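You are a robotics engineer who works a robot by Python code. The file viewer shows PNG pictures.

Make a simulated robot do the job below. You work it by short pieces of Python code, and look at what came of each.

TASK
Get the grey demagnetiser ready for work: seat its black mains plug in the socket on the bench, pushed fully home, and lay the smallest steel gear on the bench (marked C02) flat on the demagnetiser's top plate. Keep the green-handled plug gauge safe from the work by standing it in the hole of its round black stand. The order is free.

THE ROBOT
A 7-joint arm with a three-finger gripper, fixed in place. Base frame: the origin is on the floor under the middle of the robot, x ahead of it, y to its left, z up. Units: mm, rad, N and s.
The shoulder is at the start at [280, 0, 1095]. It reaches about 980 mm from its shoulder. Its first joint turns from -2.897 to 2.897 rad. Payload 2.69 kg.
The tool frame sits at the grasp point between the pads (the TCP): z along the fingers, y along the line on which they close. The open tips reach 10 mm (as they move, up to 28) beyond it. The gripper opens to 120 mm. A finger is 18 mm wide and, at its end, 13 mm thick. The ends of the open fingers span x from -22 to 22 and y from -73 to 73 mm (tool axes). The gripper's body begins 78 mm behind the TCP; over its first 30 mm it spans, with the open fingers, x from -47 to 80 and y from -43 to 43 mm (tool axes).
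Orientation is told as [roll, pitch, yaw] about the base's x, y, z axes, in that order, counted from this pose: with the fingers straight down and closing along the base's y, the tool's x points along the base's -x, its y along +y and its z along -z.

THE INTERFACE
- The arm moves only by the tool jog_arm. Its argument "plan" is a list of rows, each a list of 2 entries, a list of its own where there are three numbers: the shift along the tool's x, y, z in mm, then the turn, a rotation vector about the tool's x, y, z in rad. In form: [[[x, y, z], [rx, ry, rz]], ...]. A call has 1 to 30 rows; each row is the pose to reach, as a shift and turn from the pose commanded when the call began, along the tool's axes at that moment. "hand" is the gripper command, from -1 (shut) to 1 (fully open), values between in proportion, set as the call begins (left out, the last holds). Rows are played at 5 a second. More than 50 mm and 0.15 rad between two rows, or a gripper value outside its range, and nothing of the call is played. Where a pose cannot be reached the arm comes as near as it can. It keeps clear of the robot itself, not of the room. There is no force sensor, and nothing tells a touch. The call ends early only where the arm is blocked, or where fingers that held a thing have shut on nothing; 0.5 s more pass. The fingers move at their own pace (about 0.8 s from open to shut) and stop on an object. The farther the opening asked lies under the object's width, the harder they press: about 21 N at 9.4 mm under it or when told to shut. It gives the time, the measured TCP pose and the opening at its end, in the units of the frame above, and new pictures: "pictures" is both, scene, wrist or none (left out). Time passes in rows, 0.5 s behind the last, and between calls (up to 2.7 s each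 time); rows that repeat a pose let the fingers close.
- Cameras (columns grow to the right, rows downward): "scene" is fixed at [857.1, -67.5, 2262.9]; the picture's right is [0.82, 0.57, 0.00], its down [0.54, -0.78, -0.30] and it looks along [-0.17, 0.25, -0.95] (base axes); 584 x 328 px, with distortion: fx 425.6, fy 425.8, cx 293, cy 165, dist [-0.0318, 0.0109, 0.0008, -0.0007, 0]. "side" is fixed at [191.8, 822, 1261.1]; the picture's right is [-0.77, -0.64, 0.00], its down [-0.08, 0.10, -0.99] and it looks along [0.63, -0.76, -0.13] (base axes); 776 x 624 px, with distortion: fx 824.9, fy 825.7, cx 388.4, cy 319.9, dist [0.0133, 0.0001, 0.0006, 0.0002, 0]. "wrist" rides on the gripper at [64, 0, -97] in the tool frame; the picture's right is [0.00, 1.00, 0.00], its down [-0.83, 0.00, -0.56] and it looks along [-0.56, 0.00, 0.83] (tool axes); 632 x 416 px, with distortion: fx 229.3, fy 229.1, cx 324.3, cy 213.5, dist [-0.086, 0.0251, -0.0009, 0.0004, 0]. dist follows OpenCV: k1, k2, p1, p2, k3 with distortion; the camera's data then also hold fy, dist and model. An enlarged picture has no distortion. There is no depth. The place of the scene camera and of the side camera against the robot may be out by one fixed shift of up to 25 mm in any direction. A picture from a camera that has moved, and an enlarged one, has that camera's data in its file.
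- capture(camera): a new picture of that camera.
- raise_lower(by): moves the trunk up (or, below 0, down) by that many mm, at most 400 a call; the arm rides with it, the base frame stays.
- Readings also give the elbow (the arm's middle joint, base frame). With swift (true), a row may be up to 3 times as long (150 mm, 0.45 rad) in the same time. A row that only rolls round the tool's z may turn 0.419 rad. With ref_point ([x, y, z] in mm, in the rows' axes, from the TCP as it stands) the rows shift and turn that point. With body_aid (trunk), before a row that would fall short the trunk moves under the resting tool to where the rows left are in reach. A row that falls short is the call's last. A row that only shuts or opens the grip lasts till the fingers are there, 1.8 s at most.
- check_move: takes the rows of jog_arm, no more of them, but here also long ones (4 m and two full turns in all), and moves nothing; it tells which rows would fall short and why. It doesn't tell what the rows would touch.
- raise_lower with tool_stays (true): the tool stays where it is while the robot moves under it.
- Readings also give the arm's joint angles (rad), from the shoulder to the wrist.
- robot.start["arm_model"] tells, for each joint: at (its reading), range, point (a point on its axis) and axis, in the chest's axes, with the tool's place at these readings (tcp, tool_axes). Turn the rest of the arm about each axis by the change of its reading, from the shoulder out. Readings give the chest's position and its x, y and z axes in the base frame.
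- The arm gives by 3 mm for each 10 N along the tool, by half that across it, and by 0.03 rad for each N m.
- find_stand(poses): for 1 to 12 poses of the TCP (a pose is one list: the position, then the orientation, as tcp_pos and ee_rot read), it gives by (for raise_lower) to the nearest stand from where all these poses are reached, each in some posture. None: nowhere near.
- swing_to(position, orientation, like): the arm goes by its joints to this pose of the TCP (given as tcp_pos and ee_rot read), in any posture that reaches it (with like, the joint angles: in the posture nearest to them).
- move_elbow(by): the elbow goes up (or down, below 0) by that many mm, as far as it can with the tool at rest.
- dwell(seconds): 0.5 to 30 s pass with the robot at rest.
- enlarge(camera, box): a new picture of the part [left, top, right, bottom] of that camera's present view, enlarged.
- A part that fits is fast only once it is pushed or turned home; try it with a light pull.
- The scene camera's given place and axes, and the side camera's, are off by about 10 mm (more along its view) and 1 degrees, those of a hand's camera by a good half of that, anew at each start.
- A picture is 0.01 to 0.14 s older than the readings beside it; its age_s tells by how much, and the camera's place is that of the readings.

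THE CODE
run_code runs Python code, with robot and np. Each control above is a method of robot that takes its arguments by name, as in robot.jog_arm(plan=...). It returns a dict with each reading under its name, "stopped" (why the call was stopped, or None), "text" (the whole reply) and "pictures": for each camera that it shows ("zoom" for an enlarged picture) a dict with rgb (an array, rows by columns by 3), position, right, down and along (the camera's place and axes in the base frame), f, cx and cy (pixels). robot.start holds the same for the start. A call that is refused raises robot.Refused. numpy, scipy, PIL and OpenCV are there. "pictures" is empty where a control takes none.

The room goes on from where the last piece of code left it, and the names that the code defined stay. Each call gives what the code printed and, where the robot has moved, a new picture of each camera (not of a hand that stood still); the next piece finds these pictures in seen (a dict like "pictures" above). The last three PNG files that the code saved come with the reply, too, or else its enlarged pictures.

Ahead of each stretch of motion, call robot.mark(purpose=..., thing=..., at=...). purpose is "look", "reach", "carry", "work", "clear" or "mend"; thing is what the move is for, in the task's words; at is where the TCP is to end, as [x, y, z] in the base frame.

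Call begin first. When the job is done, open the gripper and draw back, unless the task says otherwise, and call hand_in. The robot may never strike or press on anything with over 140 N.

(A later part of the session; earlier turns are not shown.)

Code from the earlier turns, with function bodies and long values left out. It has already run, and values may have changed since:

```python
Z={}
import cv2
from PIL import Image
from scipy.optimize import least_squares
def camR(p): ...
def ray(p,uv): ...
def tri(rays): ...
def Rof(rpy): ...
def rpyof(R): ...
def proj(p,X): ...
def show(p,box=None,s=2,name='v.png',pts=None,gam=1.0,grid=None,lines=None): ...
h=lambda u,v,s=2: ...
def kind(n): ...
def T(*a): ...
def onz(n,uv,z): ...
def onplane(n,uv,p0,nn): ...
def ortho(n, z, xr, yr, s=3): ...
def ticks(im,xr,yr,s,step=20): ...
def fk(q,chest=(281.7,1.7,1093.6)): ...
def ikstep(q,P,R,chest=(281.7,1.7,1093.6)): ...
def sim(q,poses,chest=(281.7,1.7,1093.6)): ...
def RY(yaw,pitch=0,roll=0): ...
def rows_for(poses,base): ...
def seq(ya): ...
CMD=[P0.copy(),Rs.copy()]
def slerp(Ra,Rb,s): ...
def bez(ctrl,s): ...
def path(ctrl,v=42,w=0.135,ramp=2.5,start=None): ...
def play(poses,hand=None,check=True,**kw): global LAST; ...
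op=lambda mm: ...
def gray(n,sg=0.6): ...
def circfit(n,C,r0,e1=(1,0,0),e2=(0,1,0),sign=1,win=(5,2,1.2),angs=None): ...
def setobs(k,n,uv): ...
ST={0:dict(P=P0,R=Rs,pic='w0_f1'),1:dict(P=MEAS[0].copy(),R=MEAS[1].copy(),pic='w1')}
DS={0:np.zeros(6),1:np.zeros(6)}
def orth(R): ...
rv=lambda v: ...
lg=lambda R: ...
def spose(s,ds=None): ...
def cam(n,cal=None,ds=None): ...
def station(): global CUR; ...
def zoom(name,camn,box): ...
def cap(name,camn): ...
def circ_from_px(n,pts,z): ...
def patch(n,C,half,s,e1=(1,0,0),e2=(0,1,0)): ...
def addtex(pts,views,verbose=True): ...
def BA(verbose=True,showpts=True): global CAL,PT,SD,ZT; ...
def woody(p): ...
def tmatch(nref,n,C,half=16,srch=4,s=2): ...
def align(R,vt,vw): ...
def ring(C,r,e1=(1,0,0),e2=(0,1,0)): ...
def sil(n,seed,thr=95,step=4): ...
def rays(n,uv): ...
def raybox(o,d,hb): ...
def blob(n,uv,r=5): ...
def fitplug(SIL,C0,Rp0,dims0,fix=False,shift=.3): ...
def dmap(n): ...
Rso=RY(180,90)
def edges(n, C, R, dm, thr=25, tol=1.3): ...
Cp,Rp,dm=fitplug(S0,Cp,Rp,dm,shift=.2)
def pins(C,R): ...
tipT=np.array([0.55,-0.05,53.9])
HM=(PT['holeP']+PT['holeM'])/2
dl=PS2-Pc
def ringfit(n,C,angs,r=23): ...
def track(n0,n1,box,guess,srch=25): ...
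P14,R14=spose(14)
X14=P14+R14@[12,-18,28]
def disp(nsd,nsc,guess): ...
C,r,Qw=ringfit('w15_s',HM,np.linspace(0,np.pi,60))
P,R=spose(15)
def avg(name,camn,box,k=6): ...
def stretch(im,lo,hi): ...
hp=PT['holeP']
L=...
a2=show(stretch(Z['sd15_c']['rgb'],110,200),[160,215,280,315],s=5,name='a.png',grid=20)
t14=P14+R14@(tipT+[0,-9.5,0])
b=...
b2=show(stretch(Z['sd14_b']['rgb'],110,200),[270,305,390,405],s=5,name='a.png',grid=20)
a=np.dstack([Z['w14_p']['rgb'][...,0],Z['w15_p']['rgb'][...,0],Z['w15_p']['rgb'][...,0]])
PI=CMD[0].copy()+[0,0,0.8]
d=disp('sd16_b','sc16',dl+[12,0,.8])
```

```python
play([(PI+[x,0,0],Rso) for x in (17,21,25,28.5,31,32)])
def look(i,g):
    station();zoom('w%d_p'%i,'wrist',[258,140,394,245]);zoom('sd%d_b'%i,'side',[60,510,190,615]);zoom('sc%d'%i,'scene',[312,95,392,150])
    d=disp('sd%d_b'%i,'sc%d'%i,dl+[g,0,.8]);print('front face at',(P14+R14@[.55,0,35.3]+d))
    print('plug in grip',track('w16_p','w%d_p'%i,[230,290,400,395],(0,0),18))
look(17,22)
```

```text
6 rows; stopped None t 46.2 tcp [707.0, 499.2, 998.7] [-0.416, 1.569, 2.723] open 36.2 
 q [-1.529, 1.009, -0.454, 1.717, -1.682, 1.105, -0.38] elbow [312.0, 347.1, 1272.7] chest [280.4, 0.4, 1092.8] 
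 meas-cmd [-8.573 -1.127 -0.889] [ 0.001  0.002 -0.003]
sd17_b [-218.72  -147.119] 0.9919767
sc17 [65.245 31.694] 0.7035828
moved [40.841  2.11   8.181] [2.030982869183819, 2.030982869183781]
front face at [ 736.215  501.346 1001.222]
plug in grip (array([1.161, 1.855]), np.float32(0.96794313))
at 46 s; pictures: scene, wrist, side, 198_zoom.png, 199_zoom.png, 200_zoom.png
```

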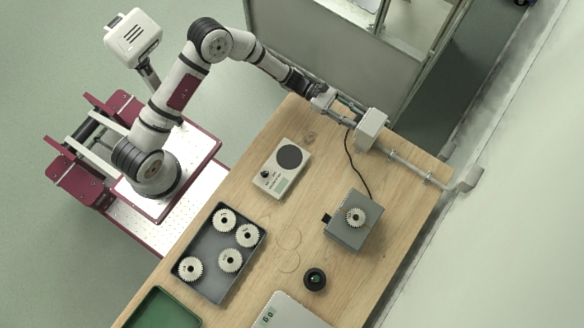

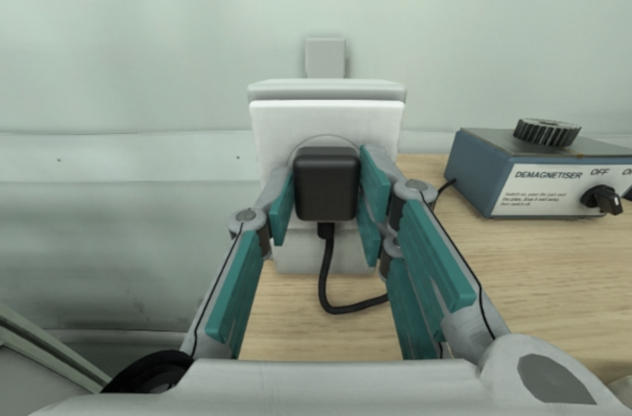

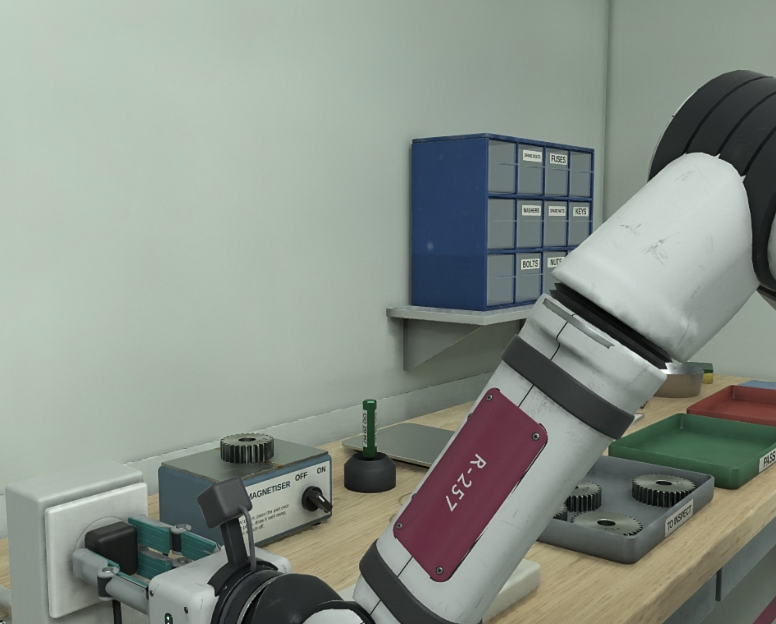

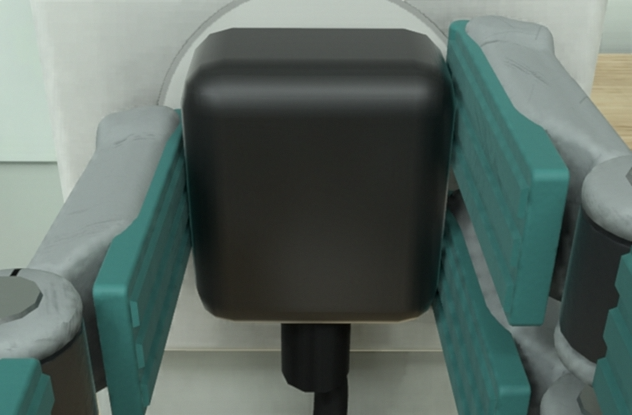

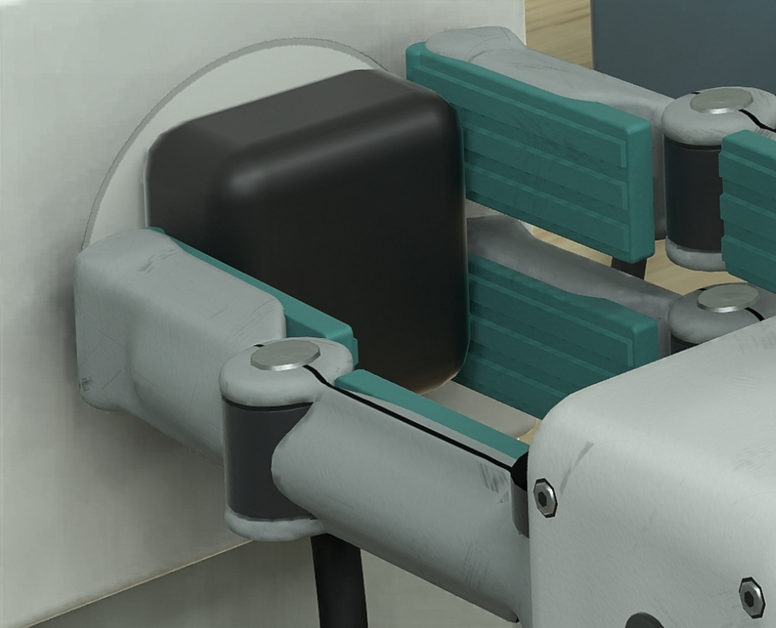

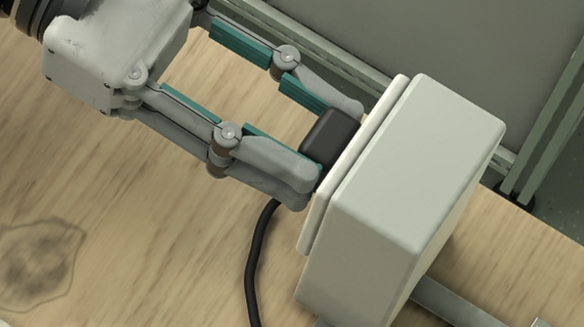

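```python
def gap(i,views=None):
    C=HM-[12.3,0,0]
    for n in views or ['sd%d_b'%i,'sc%d'%i]:
        E=edges(n,C,Rso,dm,thr=45);o,d=rays(n,E)
        s=least_squares(lambda x:raybox(Rso.T@(o-(HM-[12+x[0],0,0])),d@Rso,dm[:3]/2-dm[3])-dm[3],[.3],loss='cauchy',f_scale=.15)
        print(n,len(E),'gap %.2f'%s.x[0],'med %.2f'%np.median(np.abs(s.fun)))
gap(17)
def outline(n,C,R):
    hb=dm[:3]/2-dm[3];D=np.random.default_rng(0).normal(size=(6000,3));D/=np.linalg.norm(D,axis=1)[:,None]
    H=cv2.convexHull(proj(cam(n),C+(np.sign(D)*hb+D*dm[3])@R.T).astype(np.float32))[:,0];return np.vstack([H,H[:1]])
Ch=HM-[12,0,0]
show(Z['sd17_b'],[60,20,560,430],s=2,name='a.png',gam=.8,lines=[outline('sd17_b',Ch,Rso)])
face=[HM+[0,y,z] for y,z in [(-39.5,-39.5),(-39.5,39.5),(39.5,39.5)]]
show(Z['sc17'],[260,60,440,270],s=4,name='b.png',gam=.8,lines=[outline('sc17',Ch,Rso),proj(cam('sc17'),face)])
print([onplane('sd_sock2',u,HM,np.array([1,0,0]))-HM for u in [(598,250),(400,543)]])
```

```text
sd17_b 50 gap -0.40 med 0.10
sc17 52 gap 0.42 med 0.04
[array([  0.  , -40.28,   1.12]), array([  0.   ,   2.552, -40.674])]
at 46 s; pictures: a.png, b.png
```

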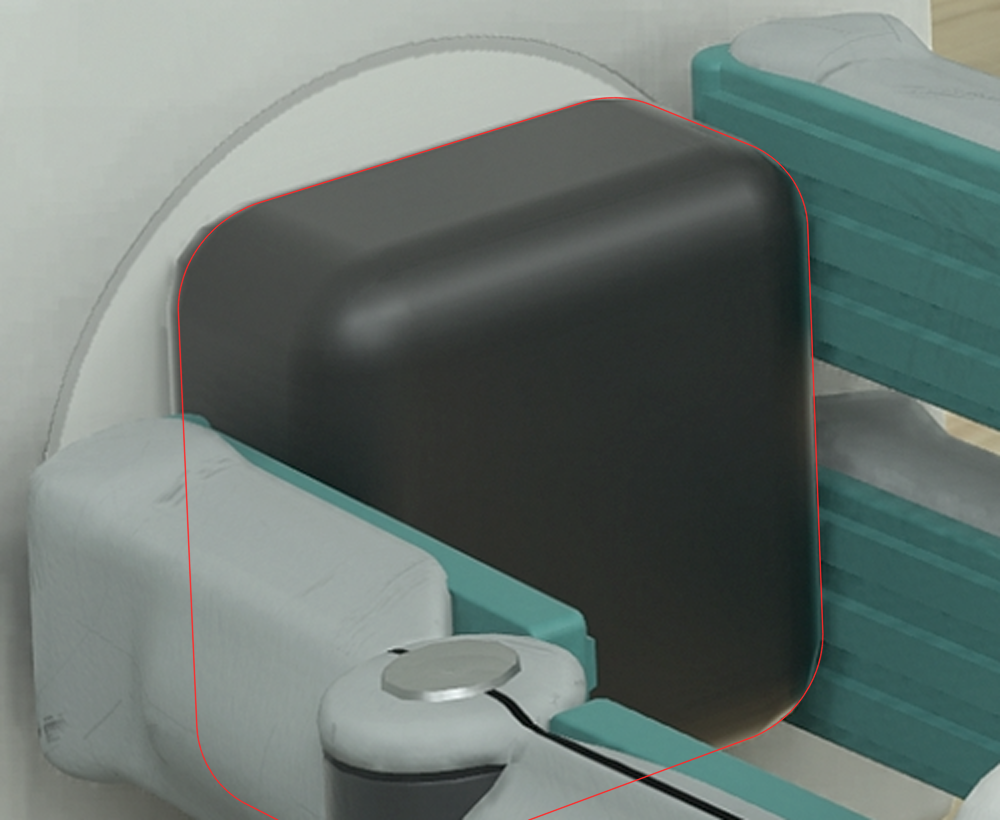

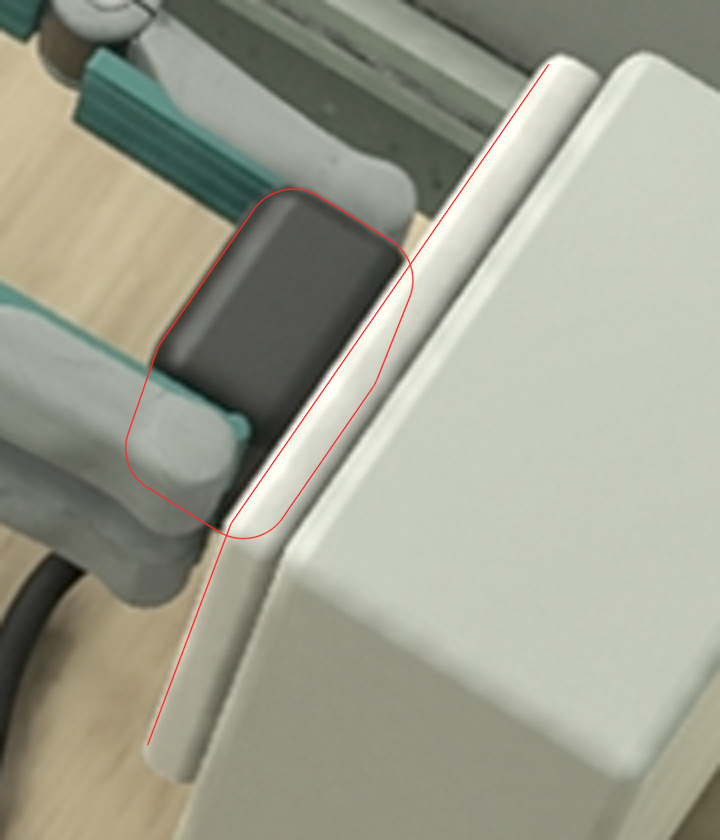

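```python
robot.mark(purpose='work',thing='black mains plug',at=(PI+[23.2,0,0]).tolist())
play([(PI+[x,0,0],Rso) for x in (29,25,22,20.8)])
station();zoom('w18_p','wrist',[258,140,394,245]);zoom('sd18_b','side',[60,510,190,615]);zoom('sc18','scene',[312,95,392,150])
print(track('sd17_b','sd18_b',[160,110,440,220],(0,0),18),track('sd17_b','sd18_b',[225,335,350,420],(0,0),18));gap(18)
```

```text
4 rows; stopped None t 47.1 tcp [707.1, 499.2, 998.7] [-0.316, 1.567, 2.821] open 36.2 
 q [-1.531, 1.005, -0.454, 1.721, -1.682, 1.105, -0.379] elbow [309.5, 350.5, 1276.5] chest [280.9, 1.5, 1093.0] 
 meas-cmd [ 2.727 -1.127 -0.889] [ 0.001  0.004 -0.005]
(array([-0.049, -0.052]), np.float32(0.9997305)) (array([-0.906, -1.032]), np.float32(0.99837923))
sd18_b 49 gap -0.41 med 0.08
sc18 53 gap 0.40 med 0.05
at 47 s; pictures: scene, wrist, side, 205_zoom.png, 206_zoom.png, 207_zoom.png
```

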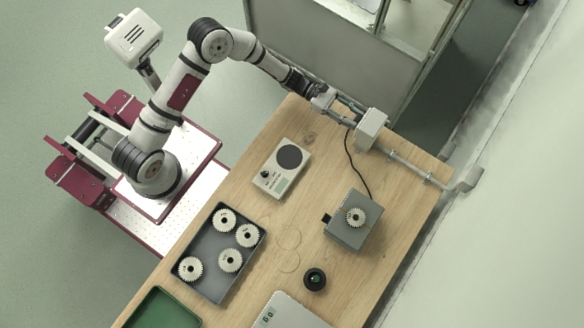

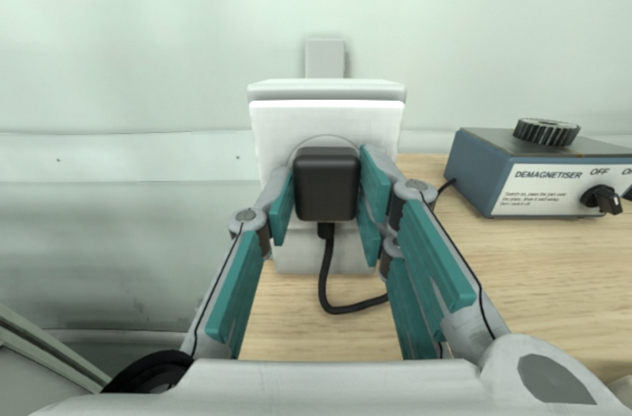

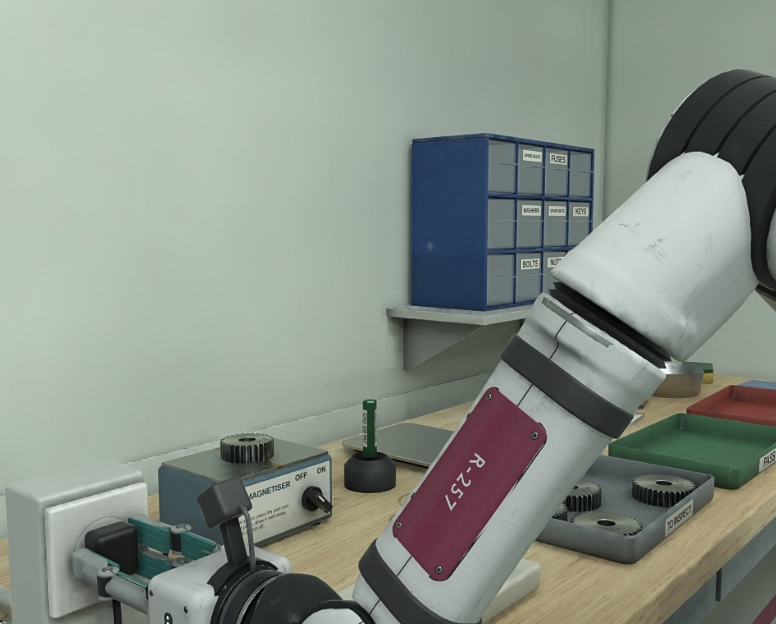

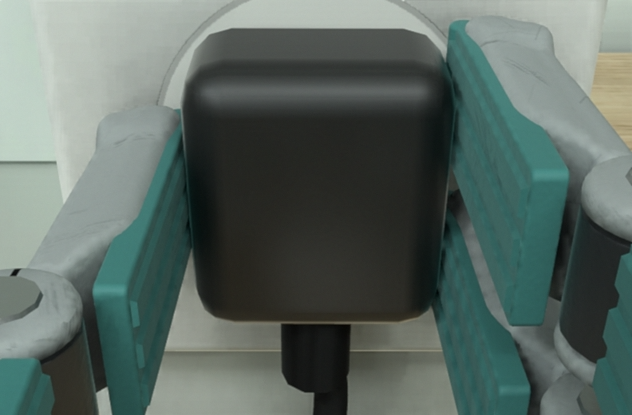

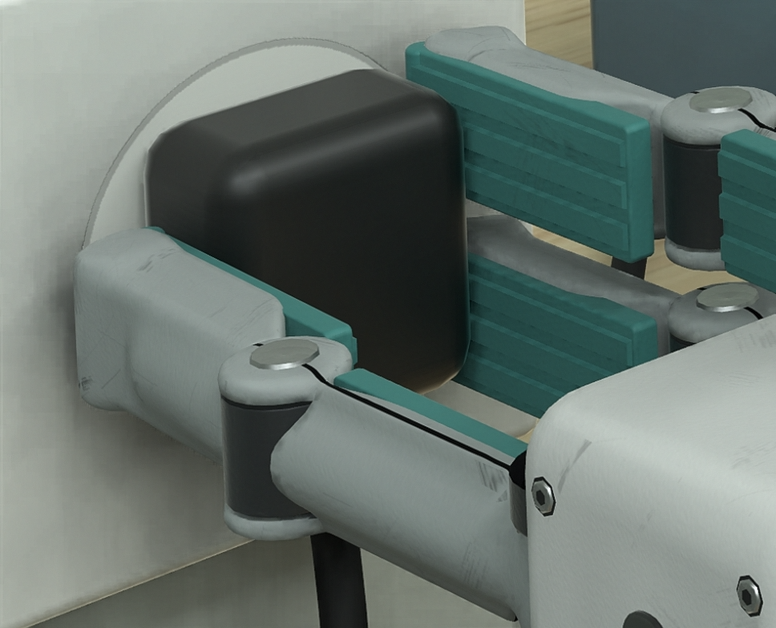

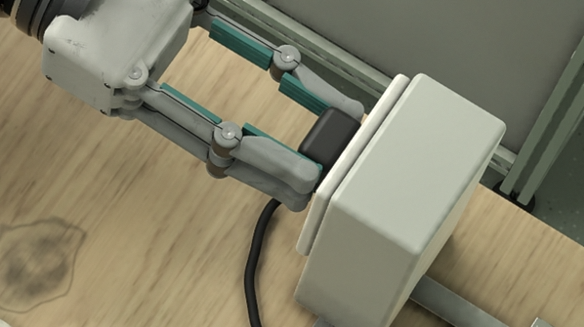

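```python
Pc=CMD[0].copy();E=Pc+[-105,-5,75]
robot.mark(purpose='clear',thing='black mains plug',at=E.tolist())
play([(Pc,Rso)]+path([(Pc+[-65,0,5],Rso),(E,Rso)],v=30),hand=1)
station();zoom('sd19_b','side',[60,510,190,615]);zoom('sc19','scene',[312,95,392,150]);gap(19);print(track('sd17_b','sd19_b',[160,110,400,200],(0,0),18))
zoom('sd19_all','side',[0,370,440,624]);zoom('sc19_all','scene',[150,90,430,320]);zoom('w19_all','wrist',[230,110,632,330])
```

```text
8 rows; stopped None t 49.8 tcp [601.5, 495.4, 1074.7] [-0.607, 1.57, 2.533] open 120.1 
 q [-1.585, 0.756, -0.243, 1.874, -1.63, 1.347, -0.506] elbow [284.4, 295.5, 1356.3] chest [280.9, 1.3, 1092.5] 
 meas-cmd [2.127 0.073 0.111] [ 0.     0.001 -0.002]
sd19_b 105 gap -0.28 med 0.09
sc19 92 gap 0.41 med 0.06
(array([-3.558,  1.265]), np.float32(0.90527815))
at 50 s; pictures: scene, wrist, side, 214_zoom.png, 215_zoom.png, 216_zoom.png
```

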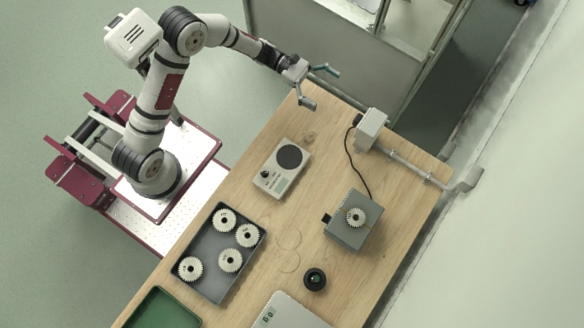

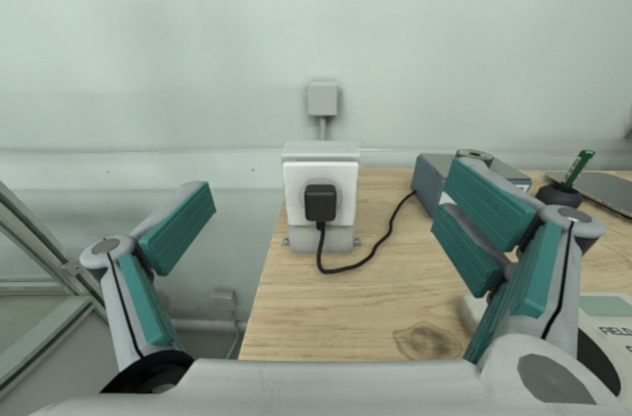

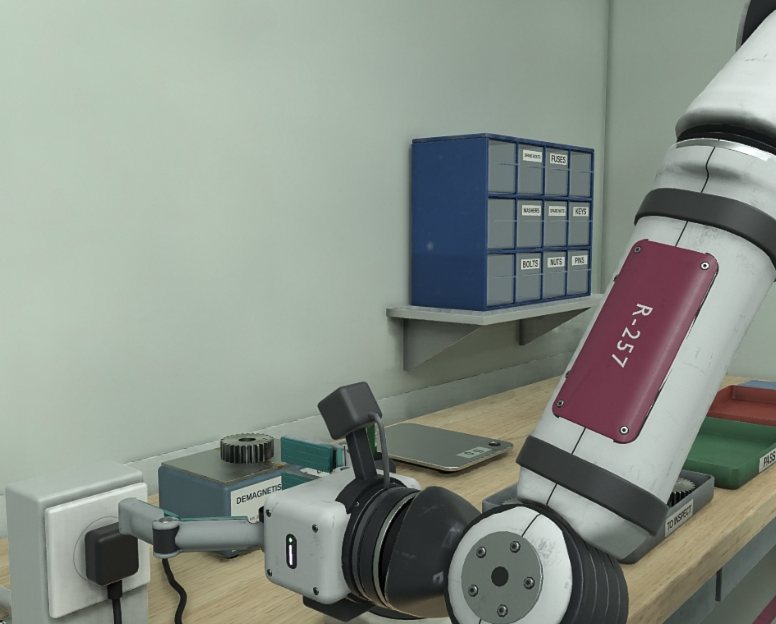

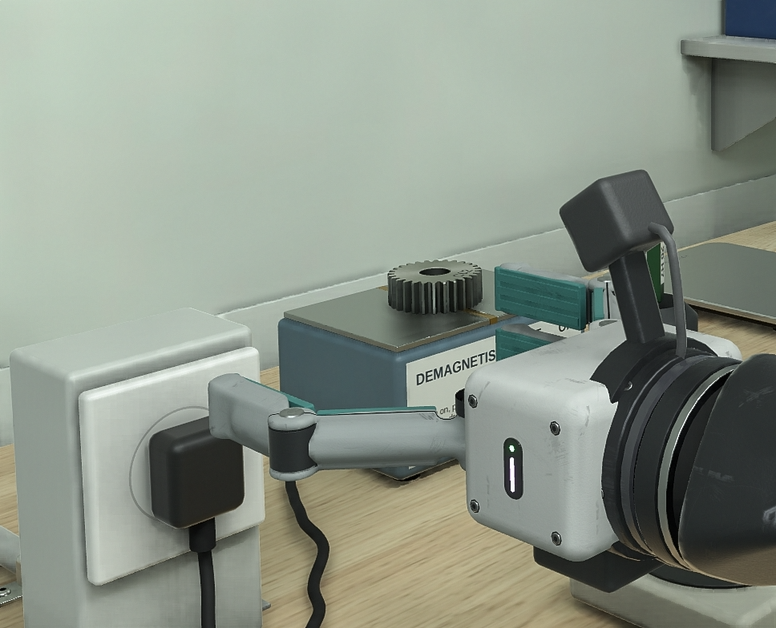

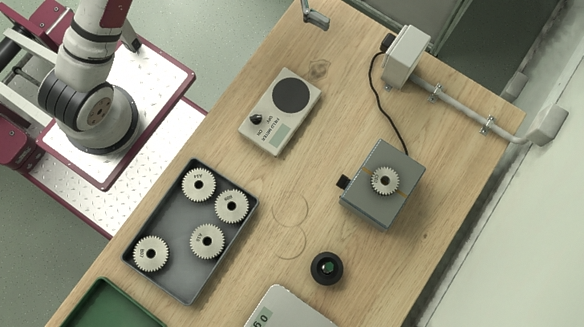

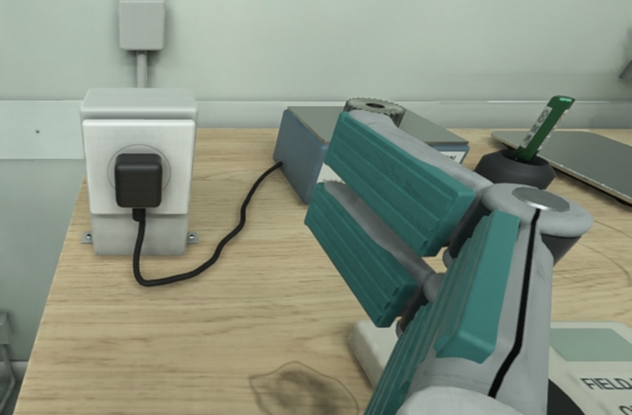

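```python
zoom('w19_g','wrist',[515,135,625,220]);zoom('sc19_g','scene',[285,260,345,300])
S=PT['stand'];ax=[[S[0],S[1],905.8],[S[0],S[1],1016.2]]
show(Z['w19_g'],s=1,name='a.png',lines=[proj(cam('w19_g'),ax),proj(cam('w19_g'),ring(S,23))])
show(Z['sc19_g'],s=2,name='b.png',lines=[proj(cam('sc19_g'),ax),proj(cam('sc19_g'),ring(S,23))])
d=np.abs(cap('sc_end','scene')['rgb'].astype(int)-robot.start['pictures']['scene']['rgb']).clip(0,63)*4
show(d.astype(np.uint8),s=2,name='c.png');
```

```text
at 50 s; pictures: a.png, b.png, c.png
```

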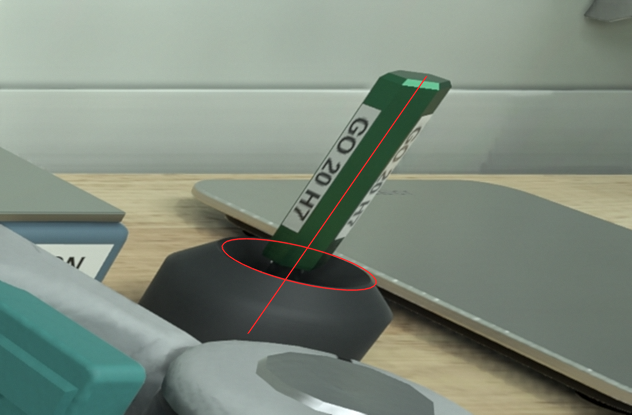

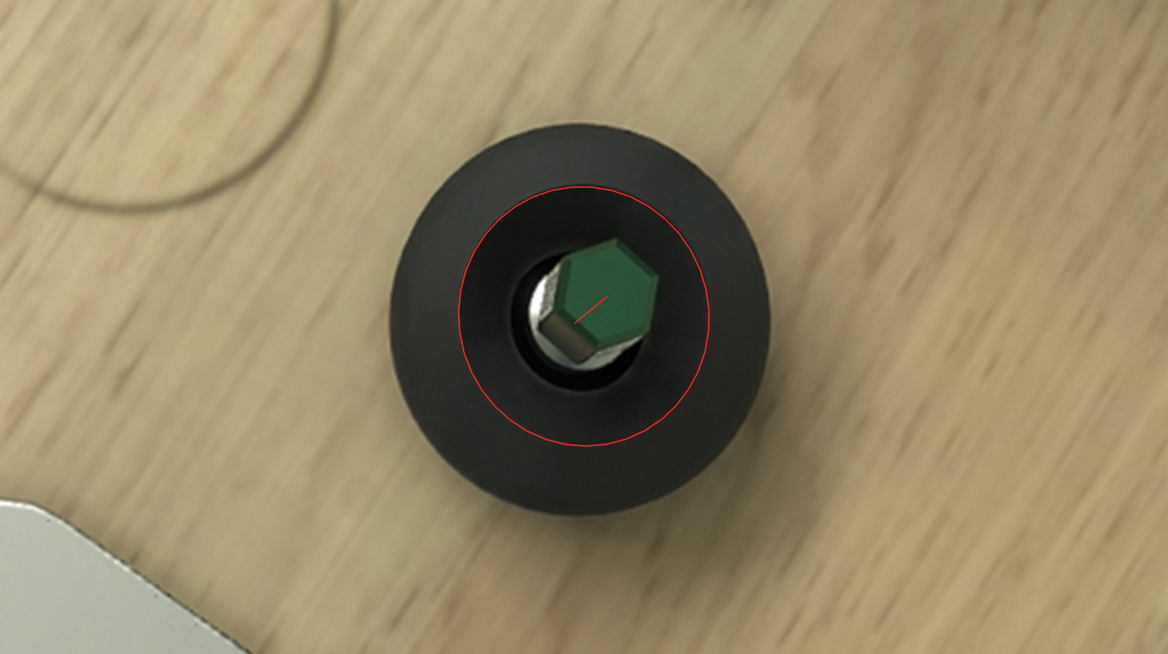

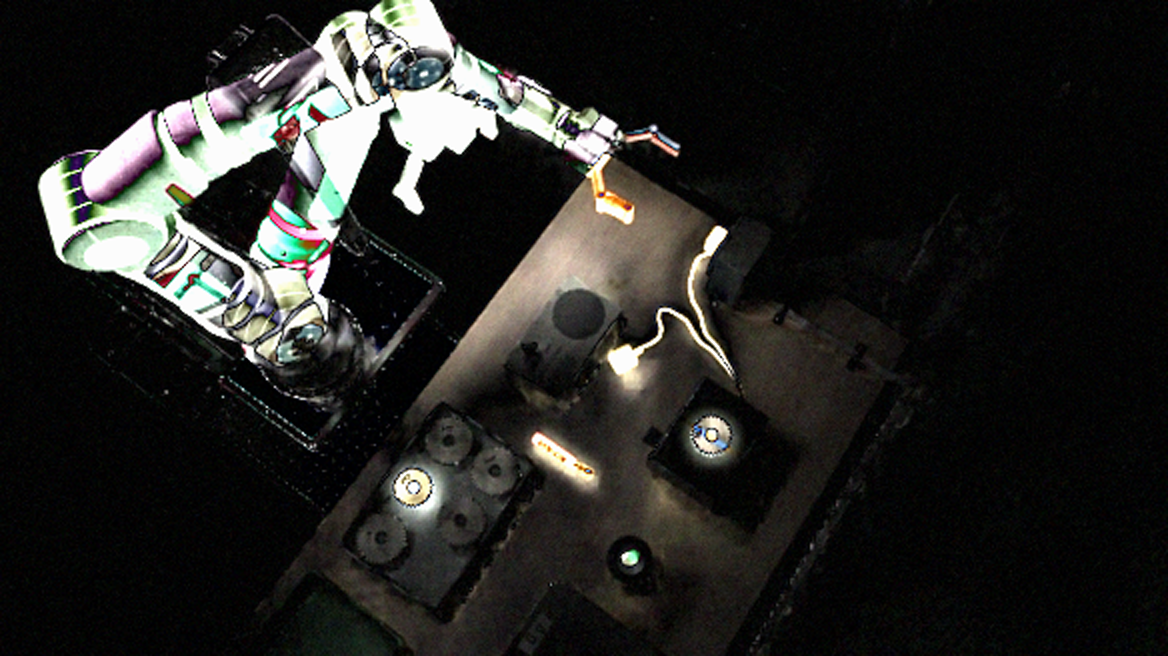

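Request:
hand_in()

```text
Handed in.
```

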